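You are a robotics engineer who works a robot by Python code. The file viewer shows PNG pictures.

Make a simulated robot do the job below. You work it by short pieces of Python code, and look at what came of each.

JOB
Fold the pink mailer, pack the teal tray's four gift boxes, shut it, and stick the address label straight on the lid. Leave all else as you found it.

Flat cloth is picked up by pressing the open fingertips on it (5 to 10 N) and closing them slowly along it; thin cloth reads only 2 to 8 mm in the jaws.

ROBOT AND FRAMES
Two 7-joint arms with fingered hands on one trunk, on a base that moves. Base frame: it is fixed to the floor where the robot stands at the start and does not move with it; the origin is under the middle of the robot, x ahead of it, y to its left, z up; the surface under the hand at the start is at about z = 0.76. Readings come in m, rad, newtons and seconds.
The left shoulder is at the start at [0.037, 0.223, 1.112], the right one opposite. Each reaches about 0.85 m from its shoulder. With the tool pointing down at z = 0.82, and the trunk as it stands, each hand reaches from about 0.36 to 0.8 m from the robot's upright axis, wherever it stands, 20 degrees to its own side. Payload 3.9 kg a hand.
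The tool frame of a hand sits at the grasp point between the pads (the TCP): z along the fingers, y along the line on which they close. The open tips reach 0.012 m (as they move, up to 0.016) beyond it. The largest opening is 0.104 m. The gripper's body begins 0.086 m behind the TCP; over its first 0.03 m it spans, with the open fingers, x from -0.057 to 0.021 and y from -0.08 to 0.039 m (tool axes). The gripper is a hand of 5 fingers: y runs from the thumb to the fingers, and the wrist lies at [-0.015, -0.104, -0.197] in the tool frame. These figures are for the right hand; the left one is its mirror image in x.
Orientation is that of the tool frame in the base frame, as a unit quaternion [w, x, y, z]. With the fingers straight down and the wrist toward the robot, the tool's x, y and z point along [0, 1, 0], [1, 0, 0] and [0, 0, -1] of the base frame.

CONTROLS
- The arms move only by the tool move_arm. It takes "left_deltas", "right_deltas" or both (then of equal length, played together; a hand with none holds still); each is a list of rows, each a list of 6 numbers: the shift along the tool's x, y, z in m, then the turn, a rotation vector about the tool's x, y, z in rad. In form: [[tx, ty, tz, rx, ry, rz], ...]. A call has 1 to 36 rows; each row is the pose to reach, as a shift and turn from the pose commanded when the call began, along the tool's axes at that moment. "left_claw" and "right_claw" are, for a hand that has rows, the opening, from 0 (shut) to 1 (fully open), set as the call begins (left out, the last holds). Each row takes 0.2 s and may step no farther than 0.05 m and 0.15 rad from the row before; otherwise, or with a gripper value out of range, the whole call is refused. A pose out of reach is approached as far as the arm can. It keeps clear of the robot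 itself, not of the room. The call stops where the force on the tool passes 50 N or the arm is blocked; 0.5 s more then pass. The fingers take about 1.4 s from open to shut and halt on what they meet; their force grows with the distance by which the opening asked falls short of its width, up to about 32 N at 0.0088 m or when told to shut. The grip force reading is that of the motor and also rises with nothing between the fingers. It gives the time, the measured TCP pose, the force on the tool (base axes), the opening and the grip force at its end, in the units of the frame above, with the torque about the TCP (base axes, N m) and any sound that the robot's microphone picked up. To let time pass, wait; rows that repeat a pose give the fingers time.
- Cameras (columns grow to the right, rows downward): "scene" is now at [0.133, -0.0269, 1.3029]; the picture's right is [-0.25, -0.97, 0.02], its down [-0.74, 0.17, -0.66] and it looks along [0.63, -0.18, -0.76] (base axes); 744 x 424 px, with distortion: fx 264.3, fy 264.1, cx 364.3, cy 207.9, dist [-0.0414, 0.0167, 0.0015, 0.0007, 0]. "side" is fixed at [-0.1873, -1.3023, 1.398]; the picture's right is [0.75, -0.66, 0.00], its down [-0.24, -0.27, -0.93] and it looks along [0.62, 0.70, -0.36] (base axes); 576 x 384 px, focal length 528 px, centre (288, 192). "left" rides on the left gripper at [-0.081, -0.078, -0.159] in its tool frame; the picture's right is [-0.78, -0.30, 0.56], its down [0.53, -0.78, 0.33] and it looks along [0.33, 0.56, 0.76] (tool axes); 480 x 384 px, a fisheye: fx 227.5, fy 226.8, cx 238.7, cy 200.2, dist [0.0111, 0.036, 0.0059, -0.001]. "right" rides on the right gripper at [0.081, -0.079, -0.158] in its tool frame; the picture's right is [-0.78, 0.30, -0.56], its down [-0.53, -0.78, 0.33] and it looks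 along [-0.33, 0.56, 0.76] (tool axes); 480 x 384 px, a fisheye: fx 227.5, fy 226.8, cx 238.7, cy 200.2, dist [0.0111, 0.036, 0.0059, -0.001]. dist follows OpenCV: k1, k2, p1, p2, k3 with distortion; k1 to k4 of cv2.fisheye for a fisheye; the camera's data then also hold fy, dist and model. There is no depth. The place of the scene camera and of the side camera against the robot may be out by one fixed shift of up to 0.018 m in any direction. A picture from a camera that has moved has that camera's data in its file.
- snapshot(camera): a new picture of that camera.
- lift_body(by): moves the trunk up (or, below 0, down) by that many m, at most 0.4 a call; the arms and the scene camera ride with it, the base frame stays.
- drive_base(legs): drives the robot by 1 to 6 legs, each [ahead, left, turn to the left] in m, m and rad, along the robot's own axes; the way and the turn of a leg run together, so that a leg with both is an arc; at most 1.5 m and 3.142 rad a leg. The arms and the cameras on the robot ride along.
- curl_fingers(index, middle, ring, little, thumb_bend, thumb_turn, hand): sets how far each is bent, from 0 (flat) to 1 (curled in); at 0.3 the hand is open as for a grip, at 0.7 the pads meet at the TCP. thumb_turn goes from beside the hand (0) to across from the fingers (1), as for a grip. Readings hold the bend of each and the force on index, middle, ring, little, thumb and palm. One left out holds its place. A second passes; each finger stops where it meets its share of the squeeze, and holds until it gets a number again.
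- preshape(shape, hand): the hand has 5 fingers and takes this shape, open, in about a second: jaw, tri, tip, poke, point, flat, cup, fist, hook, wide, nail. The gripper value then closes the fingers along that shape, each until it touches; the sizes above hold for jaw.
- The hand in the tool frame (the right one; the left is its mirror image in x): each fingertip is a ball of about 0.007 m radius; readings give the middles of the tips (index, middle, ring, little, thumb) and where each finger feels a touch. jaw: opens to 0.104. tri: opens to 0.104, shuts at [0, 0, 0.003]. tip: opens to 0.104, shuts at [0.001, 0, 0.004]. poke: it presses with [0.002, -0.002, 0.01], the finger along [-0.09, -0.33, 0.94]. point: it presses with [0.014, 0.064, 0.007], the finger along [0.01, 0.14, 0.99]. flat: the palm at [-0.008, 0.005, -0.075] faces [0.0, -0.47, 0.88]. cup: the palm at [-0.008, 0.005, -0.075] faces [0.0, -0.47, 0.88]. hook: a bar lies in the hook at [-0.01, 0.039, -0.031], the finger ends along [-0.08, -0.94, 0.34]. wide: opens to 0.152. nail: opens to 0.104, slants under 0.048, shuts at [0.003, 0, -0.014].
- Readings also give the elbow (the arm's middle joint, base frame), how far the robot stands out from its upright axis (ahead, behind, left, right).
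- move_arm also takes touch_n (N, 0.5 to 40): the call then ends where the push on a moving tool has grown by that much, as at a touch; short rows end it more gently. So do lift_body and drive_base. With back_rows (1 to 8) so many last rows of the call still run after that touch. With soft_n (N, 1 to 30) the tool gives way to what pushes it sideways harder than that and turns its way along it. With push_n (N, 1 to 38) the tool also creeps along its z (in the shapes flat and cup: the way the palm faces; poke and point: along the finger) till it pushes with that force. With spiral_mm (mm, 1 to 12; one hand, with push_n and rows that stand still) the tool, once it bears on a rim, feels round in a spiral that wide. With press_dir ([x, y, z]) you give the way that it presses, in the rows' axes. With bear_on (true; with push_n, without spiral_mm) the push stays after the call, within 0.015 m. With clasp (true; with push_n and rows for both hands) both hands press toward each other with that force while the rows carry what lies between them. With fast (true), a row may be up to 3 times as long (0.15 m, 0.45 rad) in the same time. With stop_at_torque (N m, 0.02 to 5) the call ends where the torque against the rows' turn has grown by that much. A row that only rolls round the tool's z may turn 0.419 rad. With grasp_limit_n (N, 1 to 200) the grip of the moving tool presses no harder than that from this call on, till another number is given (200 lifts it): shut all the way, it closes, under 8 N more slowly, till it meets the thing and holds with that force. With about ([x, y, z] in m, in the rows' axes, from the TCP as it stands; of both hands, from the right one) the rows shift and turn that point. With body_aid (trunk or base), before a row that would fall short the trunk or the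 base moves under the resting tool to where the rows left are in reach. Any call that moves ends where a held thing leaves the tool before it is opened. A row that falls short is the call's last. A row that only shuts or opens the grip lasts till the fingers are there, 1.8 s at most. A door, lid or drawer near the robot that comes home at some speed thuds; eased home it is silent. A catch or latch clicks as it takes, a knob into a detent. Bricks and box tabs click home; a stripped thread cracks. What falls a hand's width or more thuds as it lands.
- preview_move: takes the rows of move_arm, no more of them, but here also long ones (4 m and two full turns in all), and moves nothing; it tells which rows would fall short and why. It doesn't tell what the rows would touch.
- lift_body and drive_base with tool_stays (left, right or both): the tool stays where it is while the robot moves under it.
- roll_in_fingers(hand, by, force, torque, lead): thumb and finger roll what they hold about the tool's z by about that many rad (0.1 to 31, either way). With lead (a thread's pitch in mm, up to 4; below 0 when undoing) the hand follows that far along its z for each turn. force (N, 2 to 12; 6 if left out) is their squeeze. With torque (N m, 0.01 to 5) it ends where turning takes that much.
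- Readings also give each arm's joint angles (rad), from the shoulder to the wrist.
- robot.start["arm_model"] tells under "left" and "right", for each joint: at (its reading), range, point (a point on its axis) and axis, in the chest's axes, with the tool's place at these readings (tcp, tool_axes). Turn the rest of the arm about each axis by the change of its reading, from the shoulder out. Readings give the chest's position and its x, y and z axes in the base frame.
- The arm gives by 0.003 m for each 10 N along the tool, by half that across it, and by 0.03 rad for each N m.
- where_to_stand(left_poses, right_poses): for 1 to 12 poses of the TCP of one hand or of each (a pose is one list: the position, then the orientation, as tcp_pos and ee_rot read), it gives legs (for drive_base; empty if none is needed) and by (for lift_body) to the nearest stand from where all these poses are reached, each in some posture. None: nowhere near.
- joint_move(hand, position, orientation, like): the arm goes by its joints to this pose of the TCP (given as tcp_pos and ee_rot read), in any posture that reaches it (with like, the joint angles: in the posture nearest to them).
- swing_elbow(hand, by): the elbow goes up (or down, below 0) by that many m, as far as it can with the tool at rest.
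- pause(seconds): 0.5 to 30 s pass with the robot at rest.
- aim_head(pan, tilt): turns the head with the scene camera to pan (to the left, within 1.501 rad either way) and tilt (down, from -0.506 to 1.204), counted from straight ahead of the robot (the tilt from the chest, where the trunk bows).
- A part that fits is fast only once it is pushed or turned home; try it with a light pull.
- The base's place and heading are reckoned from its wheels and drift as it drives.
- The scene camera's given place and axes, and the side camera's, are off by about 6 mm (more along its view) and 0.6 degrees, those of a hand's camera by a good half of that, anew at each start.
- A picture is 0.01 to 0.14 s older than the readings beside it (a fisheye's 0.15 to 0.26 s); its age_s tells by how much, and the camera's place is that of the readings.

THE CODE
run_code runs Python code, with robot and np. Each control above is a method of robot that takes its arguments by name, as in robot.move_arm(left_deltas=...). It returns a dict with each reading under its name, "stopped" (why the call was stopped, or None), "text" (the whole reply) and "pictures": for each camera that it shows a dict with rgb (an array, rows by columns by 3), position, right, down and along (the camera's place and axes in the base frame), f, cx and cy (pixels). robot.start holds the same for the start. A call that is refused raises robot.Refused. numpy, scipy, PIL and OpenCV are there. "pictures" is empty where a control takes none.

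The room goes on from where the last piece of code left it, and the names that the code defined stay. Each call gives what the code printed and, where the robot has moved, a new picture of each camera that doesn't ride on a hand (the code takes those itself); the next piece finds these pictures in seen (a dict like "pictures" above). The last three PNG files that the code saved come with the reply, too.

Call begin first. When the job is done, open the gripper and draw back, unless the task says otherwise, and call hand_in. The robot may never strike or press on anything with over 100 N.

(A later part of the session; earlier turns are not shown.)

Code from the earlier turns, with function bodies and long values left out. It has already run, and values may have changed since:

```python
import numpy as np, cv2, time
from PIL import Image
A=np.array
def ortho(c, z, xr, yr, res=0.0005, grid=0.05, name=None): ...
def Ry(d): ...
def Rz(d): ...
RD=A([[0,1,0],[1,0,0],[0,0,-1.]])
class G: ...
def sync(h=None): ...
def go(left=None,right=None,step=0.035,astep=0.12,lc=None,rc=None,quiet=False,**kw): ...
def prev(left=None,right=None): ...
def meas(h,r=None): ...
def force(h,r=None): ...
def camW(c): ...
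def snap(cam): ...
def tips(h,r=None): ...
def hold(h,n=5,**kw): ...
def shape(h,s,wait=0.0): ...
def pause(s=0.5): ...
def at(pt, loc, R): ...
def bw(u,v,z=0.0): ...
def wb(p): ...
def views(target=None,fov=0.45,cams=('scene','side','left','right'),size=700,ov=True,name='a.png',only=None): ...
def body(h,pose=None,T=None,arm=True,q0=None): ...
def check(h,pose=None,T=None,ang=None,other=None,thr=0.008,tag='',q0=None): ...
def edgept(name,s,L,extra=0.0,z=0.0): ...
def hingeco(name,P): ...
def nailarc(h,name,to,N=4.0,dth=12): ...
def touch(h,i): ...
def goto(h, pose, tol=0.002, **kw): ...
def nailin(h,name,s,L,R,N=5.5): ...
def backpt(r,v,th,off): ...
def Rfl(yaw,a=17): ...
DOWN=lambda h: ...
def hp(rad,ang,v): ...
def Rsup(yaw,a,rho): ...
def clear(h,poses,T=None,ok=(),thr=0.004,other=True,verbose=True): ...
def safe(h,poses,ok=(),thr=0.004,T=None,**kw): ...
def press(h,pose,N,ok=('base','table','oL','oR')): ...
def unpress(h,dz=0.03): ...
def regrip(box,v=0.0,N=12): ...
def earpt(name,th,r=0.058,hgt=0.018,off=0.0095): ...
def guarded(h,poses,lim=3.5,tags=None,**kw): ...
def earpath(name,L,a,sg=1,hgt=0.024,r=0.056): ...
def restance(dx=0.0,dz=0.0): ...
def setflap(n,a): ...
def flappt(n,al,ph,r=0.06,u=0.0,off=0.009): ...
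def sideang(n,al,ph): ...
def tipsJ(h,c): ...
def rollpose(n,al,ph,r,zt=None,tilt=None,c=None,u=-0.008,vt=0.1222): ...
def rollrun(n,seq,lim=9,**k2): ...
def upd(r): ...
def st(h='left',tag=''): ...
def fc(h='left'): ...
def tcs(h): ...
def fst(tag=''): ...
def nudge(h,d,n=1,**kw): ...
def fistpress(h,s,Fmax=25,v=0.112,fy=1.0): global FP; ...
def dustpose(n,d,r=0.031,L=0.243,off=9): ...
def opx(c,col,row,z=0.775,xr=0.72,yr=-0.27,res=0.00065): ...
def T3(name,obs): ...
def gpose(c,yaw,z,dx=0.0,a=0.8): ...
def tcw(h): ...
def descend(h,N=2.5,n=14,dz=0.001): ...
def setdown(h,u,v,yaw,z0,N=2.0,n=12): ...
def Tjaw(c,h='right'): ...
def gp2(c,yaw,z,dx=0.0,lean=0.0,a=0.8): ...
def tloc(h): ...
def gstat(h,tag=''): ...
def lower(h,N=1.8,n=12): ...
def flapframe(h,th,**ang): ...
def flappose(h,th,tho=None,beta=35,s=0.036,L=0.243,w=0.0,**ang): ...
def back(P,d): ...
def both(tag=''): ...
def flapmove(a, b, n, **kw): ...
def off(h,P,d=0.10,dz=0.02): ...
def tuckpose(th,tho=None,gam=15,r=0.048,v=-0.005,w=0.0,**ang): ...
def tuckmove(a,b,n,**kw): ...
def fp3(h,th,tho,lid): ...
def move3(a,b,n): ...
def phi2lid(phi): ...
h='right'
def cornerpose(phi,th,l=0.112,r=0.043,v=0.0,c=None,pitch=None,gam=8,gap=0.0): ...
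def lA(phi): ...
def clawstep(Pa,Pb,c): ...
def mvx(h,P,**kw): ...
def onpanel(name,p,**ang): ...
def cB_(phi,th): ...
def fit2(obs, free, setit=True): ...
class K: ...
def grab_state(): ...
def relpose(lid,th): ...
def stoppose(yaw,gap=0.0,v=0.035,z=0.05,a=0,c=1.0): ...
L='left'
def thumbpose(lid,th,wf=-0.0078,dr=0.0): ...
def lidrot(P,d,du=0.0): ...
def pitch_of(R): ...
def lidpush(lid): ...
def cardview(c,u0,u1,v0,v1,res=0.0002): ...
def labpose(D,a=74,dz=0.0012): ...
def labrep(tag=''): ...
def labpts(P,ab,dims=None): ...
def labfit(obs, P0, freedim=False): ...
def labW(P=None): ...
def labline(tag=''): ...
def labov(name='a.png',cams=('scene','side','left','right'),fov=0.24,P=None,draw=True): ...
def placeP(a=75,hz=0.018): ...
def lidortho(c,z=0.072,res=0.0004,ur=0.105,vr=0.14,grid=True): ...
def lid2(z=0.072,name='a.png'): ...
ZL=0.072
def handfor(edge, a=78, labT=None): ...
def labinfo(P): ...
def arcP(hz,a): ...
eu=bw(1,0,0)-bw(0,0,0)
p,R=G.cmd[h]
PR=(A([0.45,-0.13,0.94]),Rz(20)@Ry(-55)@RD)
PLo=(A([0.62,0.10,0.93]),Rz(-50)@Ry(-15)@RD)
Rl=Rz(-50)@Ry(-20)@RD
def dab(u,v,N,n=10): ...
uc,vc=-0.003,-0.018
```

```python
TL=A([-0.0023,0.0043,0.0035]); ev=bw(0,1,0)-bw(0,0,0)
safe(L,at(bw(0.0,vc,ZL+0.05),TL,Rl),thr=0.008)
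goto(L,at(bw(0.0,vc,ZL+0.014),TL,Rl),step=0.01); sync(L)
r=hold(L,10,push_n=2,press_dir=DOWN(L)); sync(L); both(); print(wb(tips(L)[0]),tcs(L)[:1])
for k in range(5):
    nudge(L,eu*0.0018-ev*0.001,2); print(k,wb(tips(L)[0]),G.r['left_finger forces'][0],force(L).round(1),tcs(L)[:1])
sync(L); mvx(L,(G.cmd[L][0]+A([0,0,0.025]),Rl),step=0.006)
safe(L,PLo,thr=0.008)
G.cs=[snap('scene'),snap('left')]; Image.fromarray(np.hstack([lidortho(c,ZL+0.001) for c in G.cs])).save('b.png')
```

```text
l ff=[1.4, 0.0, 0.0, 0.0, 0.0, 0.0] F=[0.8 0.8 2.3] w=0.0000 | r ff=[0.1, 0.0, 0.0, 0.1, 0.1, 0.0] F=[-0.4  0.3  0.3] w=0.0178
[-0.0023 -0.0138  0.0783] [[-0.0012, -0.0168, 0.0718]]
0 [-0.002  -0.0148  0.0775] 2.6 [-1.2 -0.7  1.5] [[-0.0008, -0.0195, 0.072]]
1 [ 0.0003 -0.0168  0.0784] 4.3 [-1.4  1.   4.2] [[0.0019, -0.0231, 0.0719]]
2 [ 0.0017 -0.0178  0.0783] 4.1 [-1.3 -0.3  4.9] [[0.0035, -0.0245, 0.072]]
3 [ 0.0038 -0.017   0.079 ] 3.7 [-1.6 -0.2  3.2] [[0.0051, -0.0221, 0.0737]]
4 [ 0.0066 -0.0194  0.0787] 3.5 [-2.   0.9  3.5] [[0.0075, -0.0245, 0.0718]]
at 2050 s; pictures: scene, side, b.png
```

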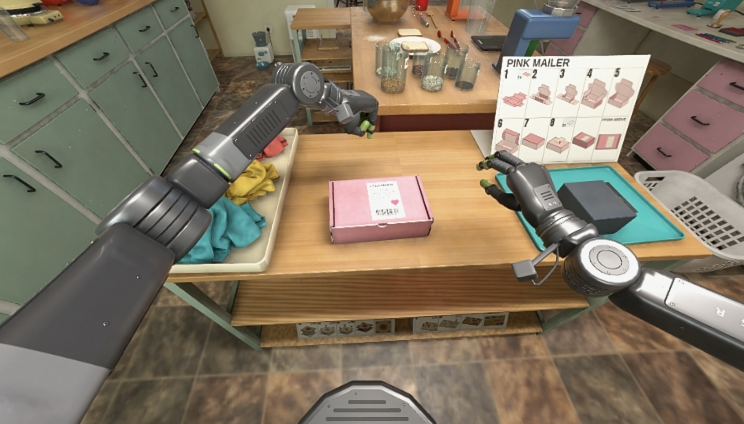

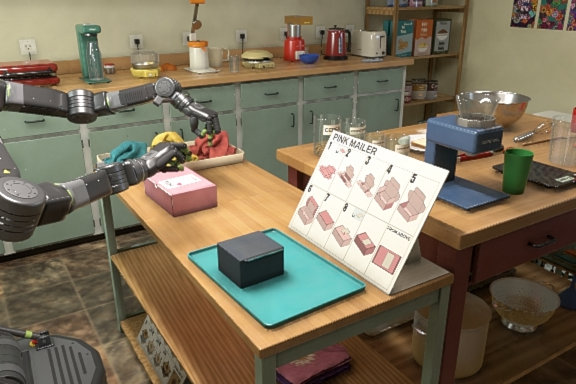

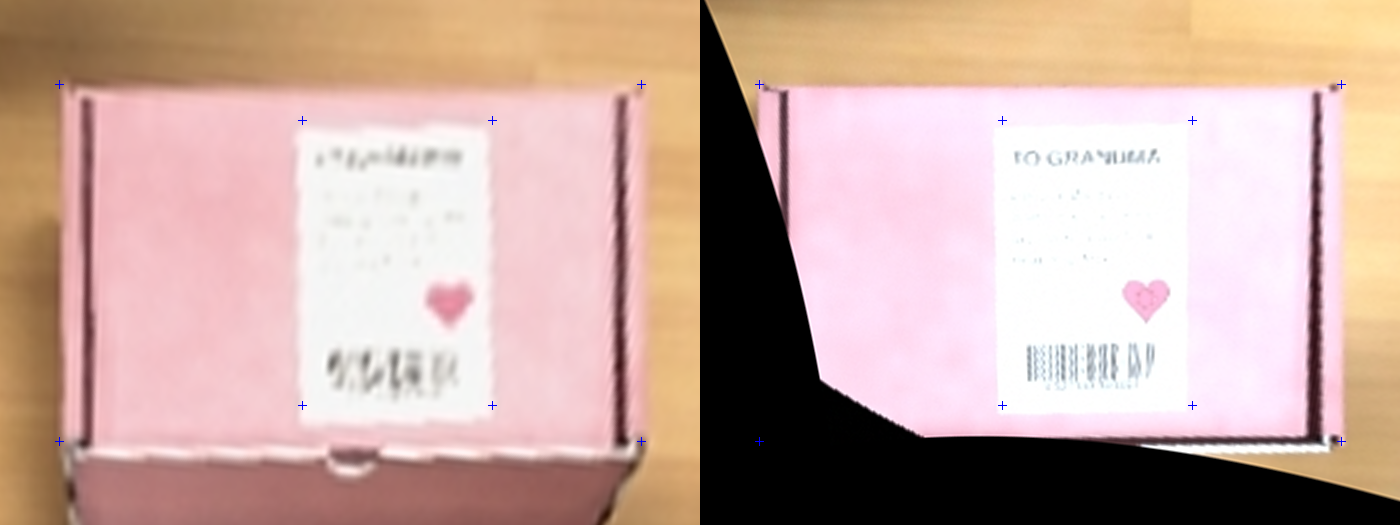

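```python
before=G.cs[0]
safe(L,at(bw(-0.003,0.030,ZL+0.05),TL,Rl),thr=0.008)
goto(L,at(bw(-0.003,0.028,ZL+0.014),TL,Rl),step=0.01); sync(L)
r=hold(L,10,push_n=2,press_dir=DOWN(L)); sync(L); both(); print(wb(tips(L)[0]),tcs(L)[:1])
for k in range(8):
    nudge(L,-ev*0.002,2); print(k,wb(tips(L)[0]),G.r['left_finger forces'][0],force(L).round(1),tcs(L)[:1])
    if abs(force(L)[1])>4: break
sync(L); mvx(L,(G.cmd[L][0]+A([0,0,0.025]),Rl),step=0.006)
safe(L,PLo,thr=0.008)
G.cs=[snap('scene'),snap('left')]; Image.fromarray(np.hstack([lidortho(c,ZL+0.001) for c in G.cs])).save('b.png')
```

```text
l ff=[1.2, 0.0, 0.1, 0.1, 0.0, 0.0] F=[-0.3  0.9  1. ] w=0.0000 | r ff=[0.0, 0.1, 0.0, 0.1, 0.1, 0.0] F=[ 0.3  0.3 -1. ] w=0.0178
[-0.0052  0.0303  0.0775] [[-0.0048, 0.0265, 0.0714]]
0 [-0.005   0.0291  0.0774] 2.3 [0.7 0.1 2.8] [[-0.0049, 0.0244, 0.071]]
1 [-0.0074  0.0305  0.078 ] 1.1 [-0.4  0.5  1.3] [[-0.007, 0.0283, 0.0716]]
2 [-0.0068  0.0265  0.0778] 2.1 [-0.3  1.8  1.5] [[-0.0068, 0.0223, 0.0726]]
3 [-0.0066  0.0246  0.0777] 3.4 [0.6 2.1 3.1] [[-0.0049, 0.0186, 0.0715]]
4 [-0.0042  0.0209  0.0791] 2.3 [-0.7  0.2  2.1] [[-0.004, 0.0161, 0.0725]]
5 [-0.007   0.0206  0.0763] 0.8 [0.9 0.1 1. ] [[-0.0063, 0.02, 0.0704]]
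6 [-0.0087  0.0189  0.0777] 1.8 [-0.5  1.1  1. ] [[-0.0069, 0.0151, 0.0722]]
7 [-0.0056  0.0162  0.0777] 1.7 [0.  1.3 0.9] [[-0.0049, 0.012, 0.0716]]
at 2065 s; pictures: scene, side, b.png
```

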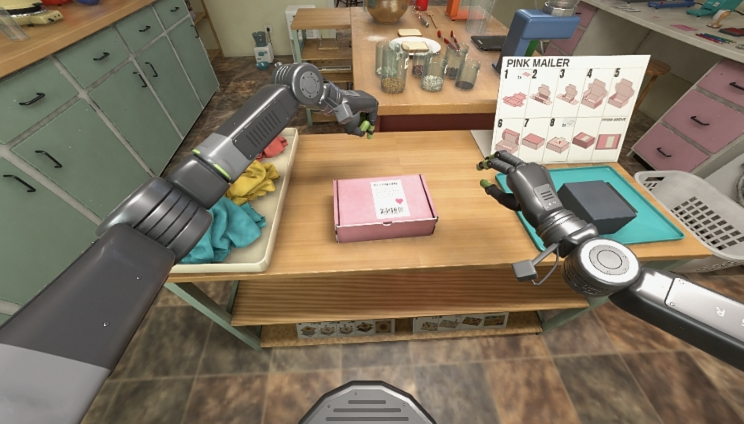

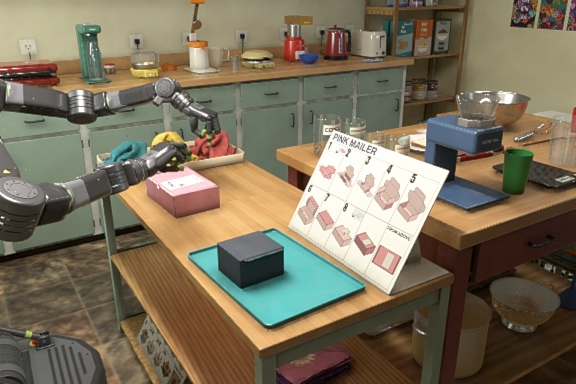

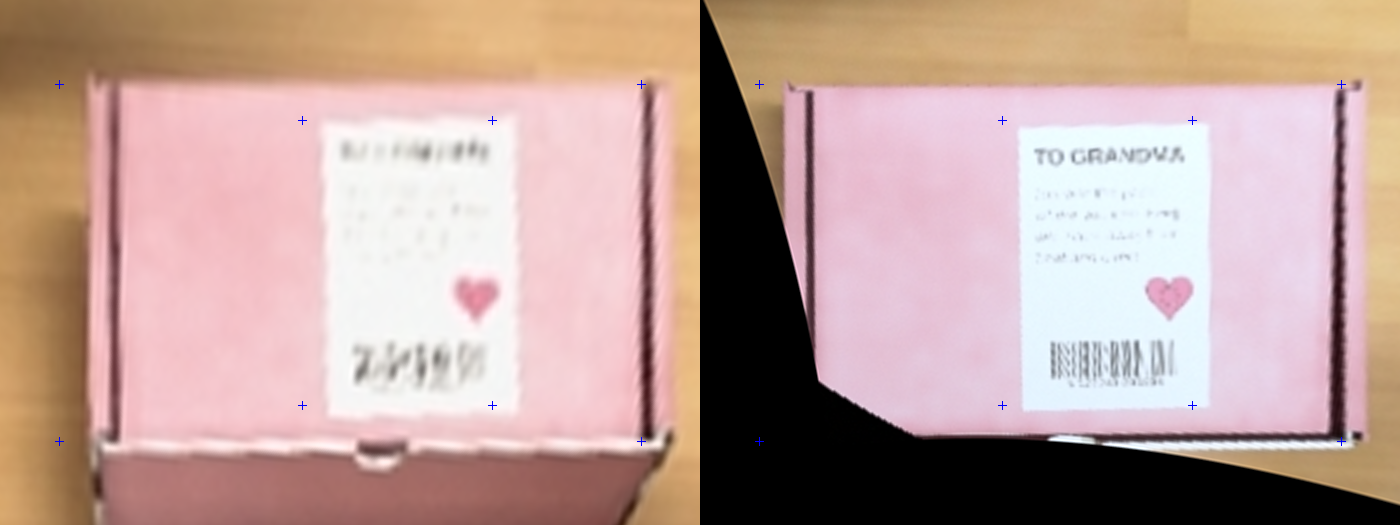

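```python
nb=bw(0.002,-0.0095,0); G.box=A([nb[0],nb[1],G.box[2]+0.003])
safe(L,at(bw(uc+0.03,vc,ZL+0.05),TL,Rl),thr=0.008)
dab(uc+0.03,vc-0.002,12,n=12)
dab(uc,vc-0.002,11,n=12)
safe(L,PLo,thr=0.008)
G.cs=[snap('scene'),snap('left')]; Image.fromarray(np.hstack([lidortho(c,ZL+0.001) for c in G.cs])).save('b.png')
views(bw(0,0,0.04),fov=0.34,ov=False)
```

```text
0.027 -0.020 tip [ 0.0266 -0.0167  0.079 ] ff [11.9, 0.0, 0.1, 0.0, 0.0, 0.0] [-1.4  4.7 12. ] [[0.0263, -0.0225, 0.0723]] None []
    after 12.1 []
!! left off by 0.0085 m 0.012 rad
-0.003 -0.020 tip [-0.006  -0.0183  0.0783] ff [10.2, 0.0, 0.1, 0.1, 0.0, 0.0] [-2.1  1.1 10.3] [[-0.0052, -0.025, 0.0722]] None []
    after 10.0 []
!! left off by 0.0074 m 0.012 rad
at 2083 s; pictures: scene, side, b.png, a.png
```

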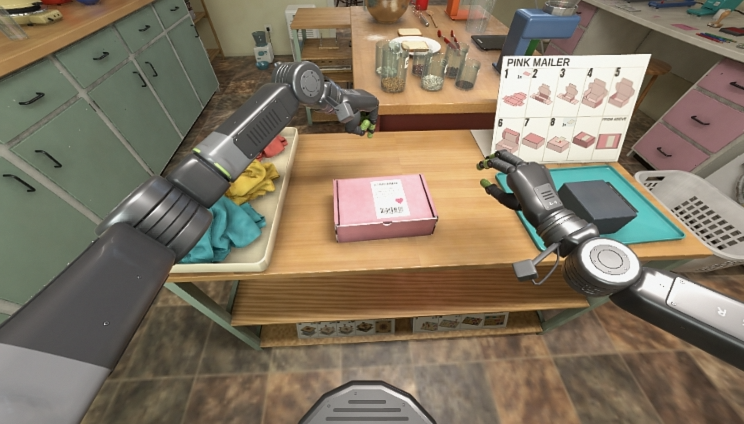

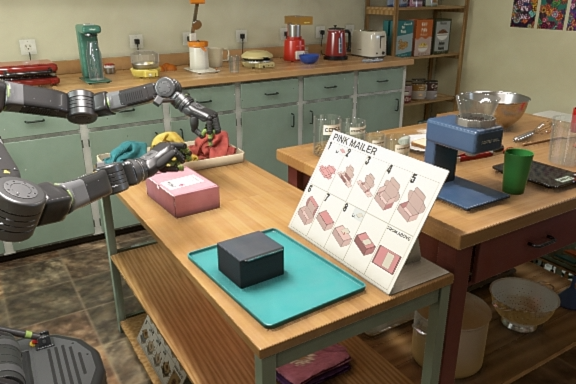

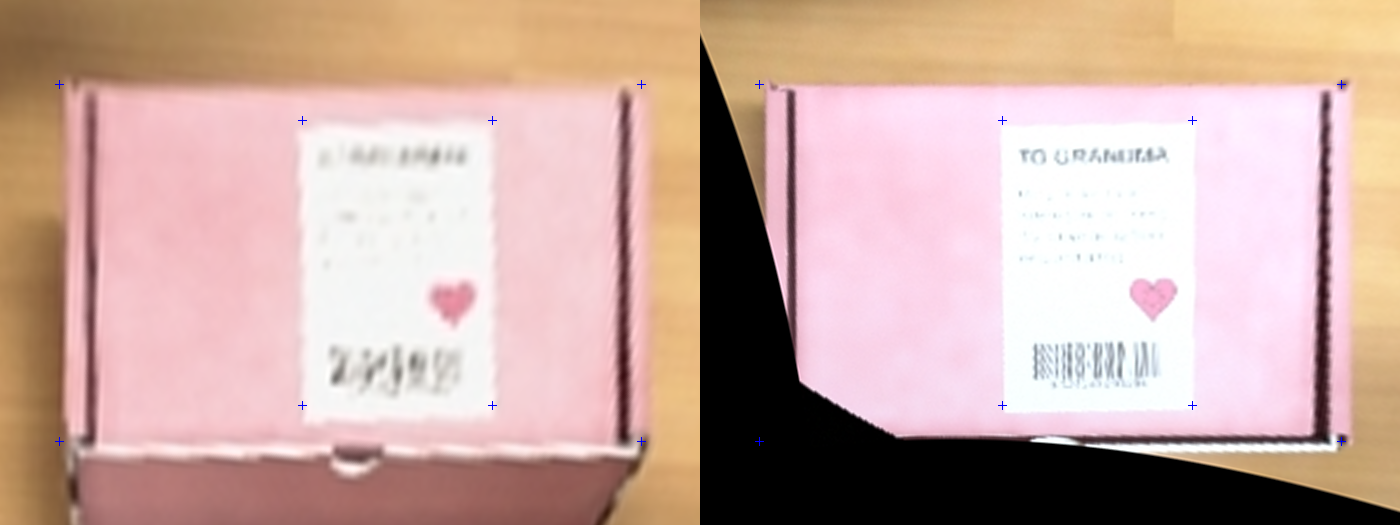

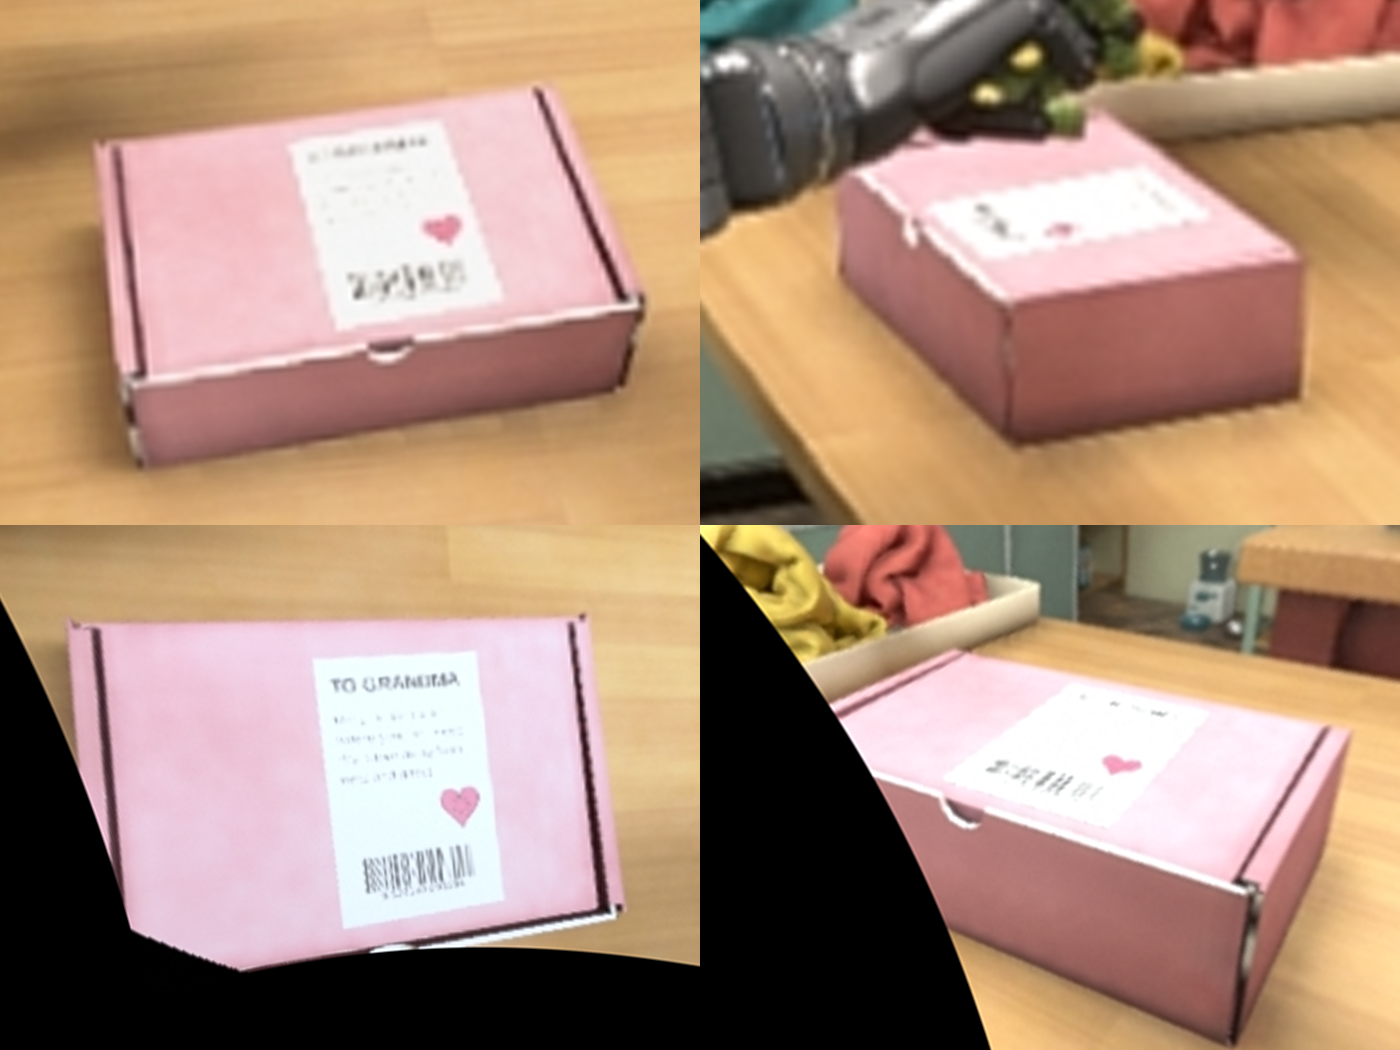

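```python
sync()
PLf=(A([0.42,0.36,1.03]),Rz(-25)@Ry(-30)@RD); PRf=(A([0.42,-0.20,1.02]),Rz(15)@Ry(-50)@RD)
PLm=(meas(L)[0]+A([-0.02,0.03,0.08]),meas(L)[1]); PRm=(meas(h)[0]+A([0,0,0.06]),meas(h)[1])
check(L,PLf); check(h,PRf); prev(left=[PLm,PLf],right=[PRm,PRf])
go(left=[PLm,PLf],right=[PRm,PRf],step=0.025,astep=0.08,quiet=True)
shape(L,'jaw'); shape(h,'jaw')
upd(robot.move_arm(left_deltas=[[0]*6]*4,right_deltas=[[0]*6]*4,left_claw=1.0,right_claw=1.0,grasp_limit_n=200))
pause(10); both(); print(meas(L)[0],meas(h)[0])
views(bw(0,0,0.04),fov=0.34,ov=False,cams=('scene','side'))
c=snap('scene'); first=camW(robot.start['pictures']['scene'])
Image.fromarray(np.vstack([ortho(k,0.77,(0.3,0.92),(-0.75,0.65),res=0.0012) for k in (first,c)])).save('b.png')
```

```text
left ik 0mm 0.00 [ 0.8  1.4 -0.6  2.2  1.1 -0.7  0.5] 
 right ik 0mm 0.00 [ 0.6  1.6 -0.7  2.3 -0.5 -0.5  2. ] 
every row is in reach
left fingertips at the last pose, as now bent (base frame): [[0.577, 0.408, 1.026], [0.56, 0.434, 1.067], [0.565, 0.451, 1.073], [0.569, 0.464, 1.078], [0.555, 0.419, 1.063]]
right fingertips at the last pose, as now bent (base frame): [[0.478, -0.129, 1.036], [0.478, -0.146, 1.036], [0.405, -0.164, 1.057], [0.401, -0.175, 1.059], [0.456, -0.135, 1.013]]
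 l ff=[0.0, 0.1, 0.0, 0.1, 0.0, 0.0] F=[0.2 0.1 0. ] w=0.1035 | r ff=[0.0, 0.1, 0.0, 0.1, 0.0, 0.0] F=[-0.1  0.1 -0.4] w=0.0953
[0.4192 0.36   1.0299] [ 0.4174 -0.1997  1.0173]
at 2102 s; pictures: scene, side, a.png, b.png
```

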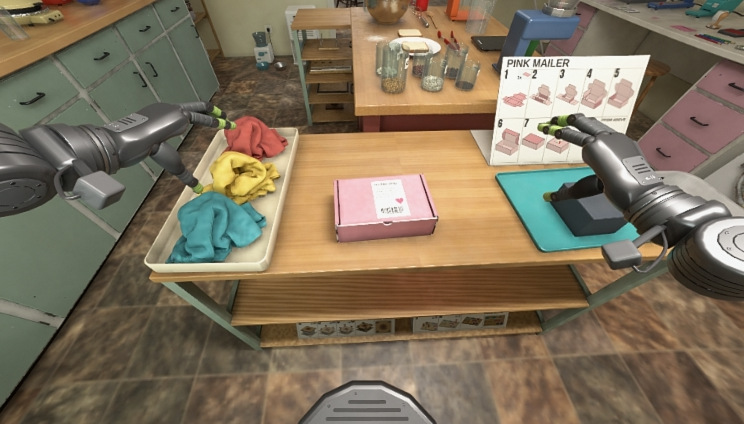

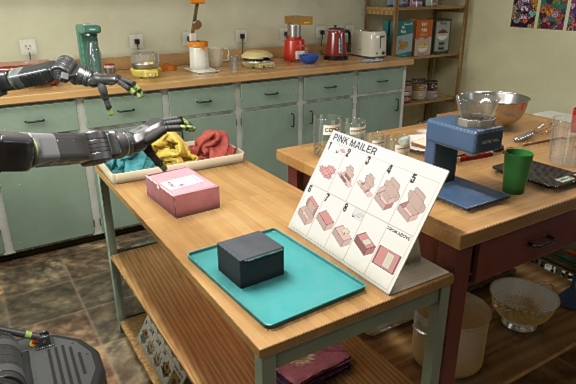

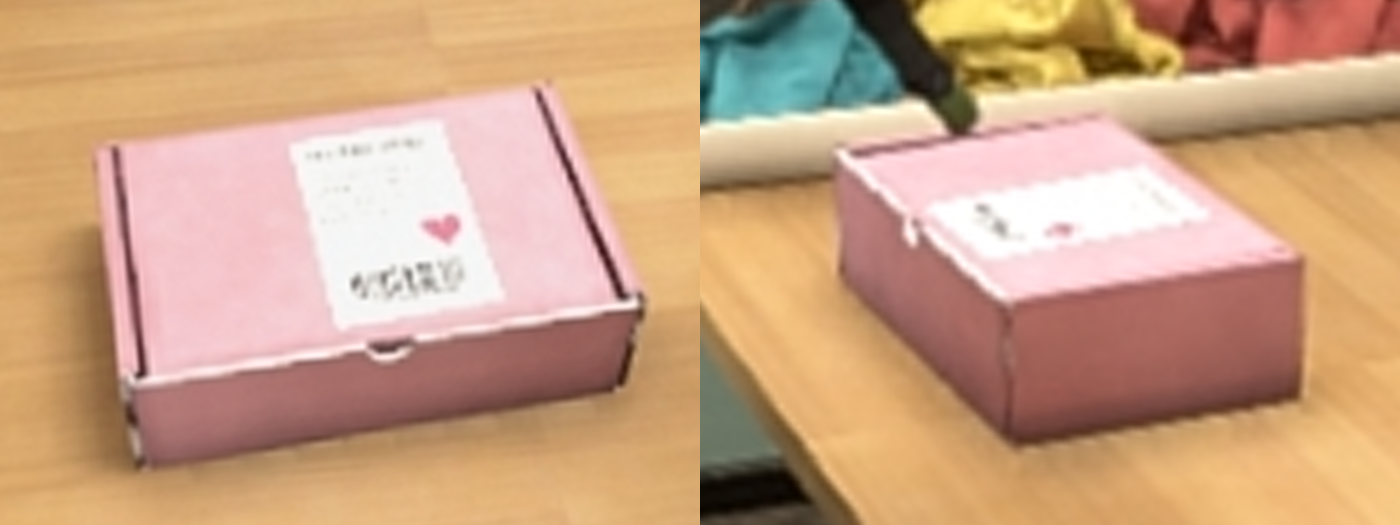

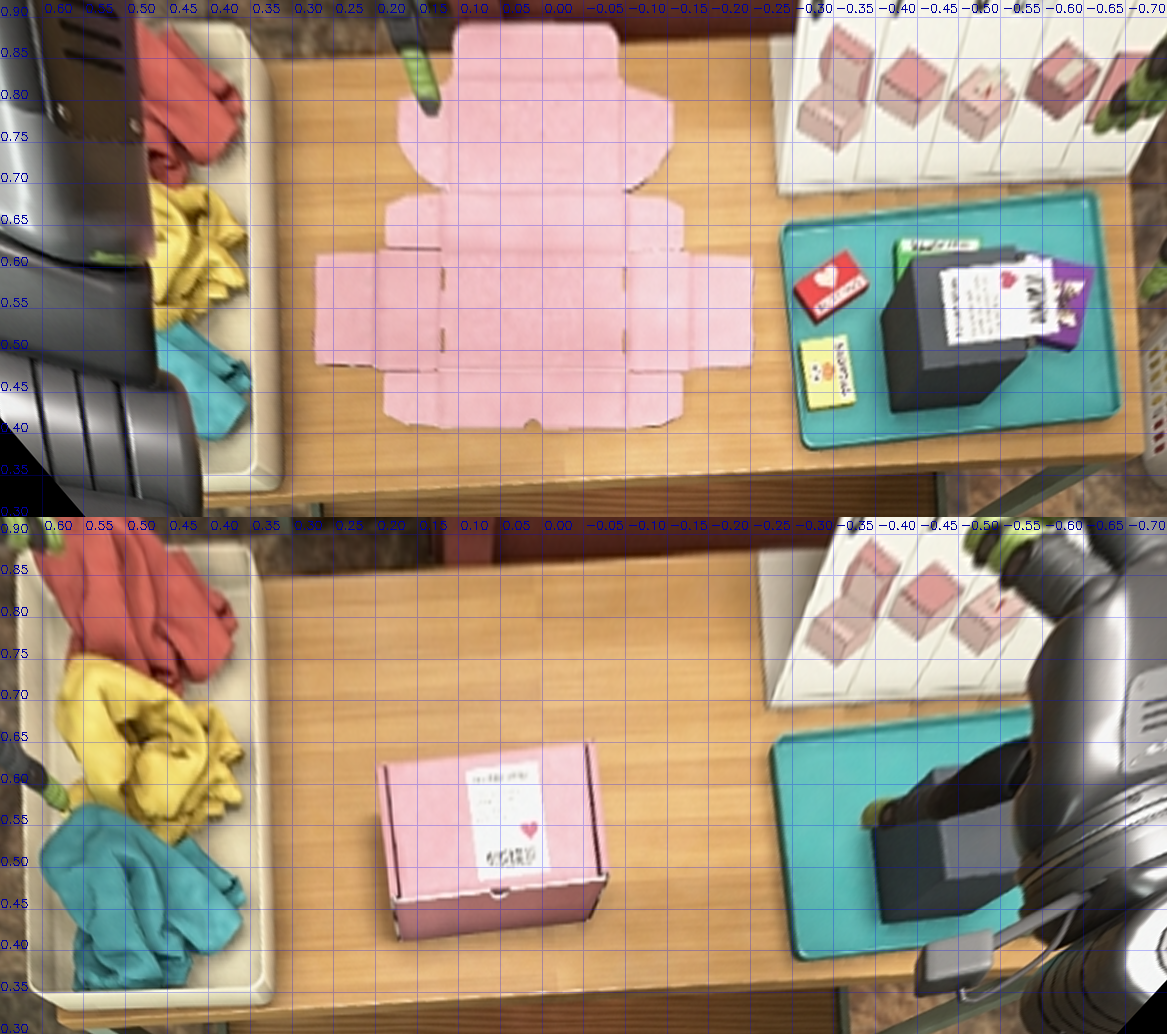

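Request:
hand_in()

```text
Handed in.
```

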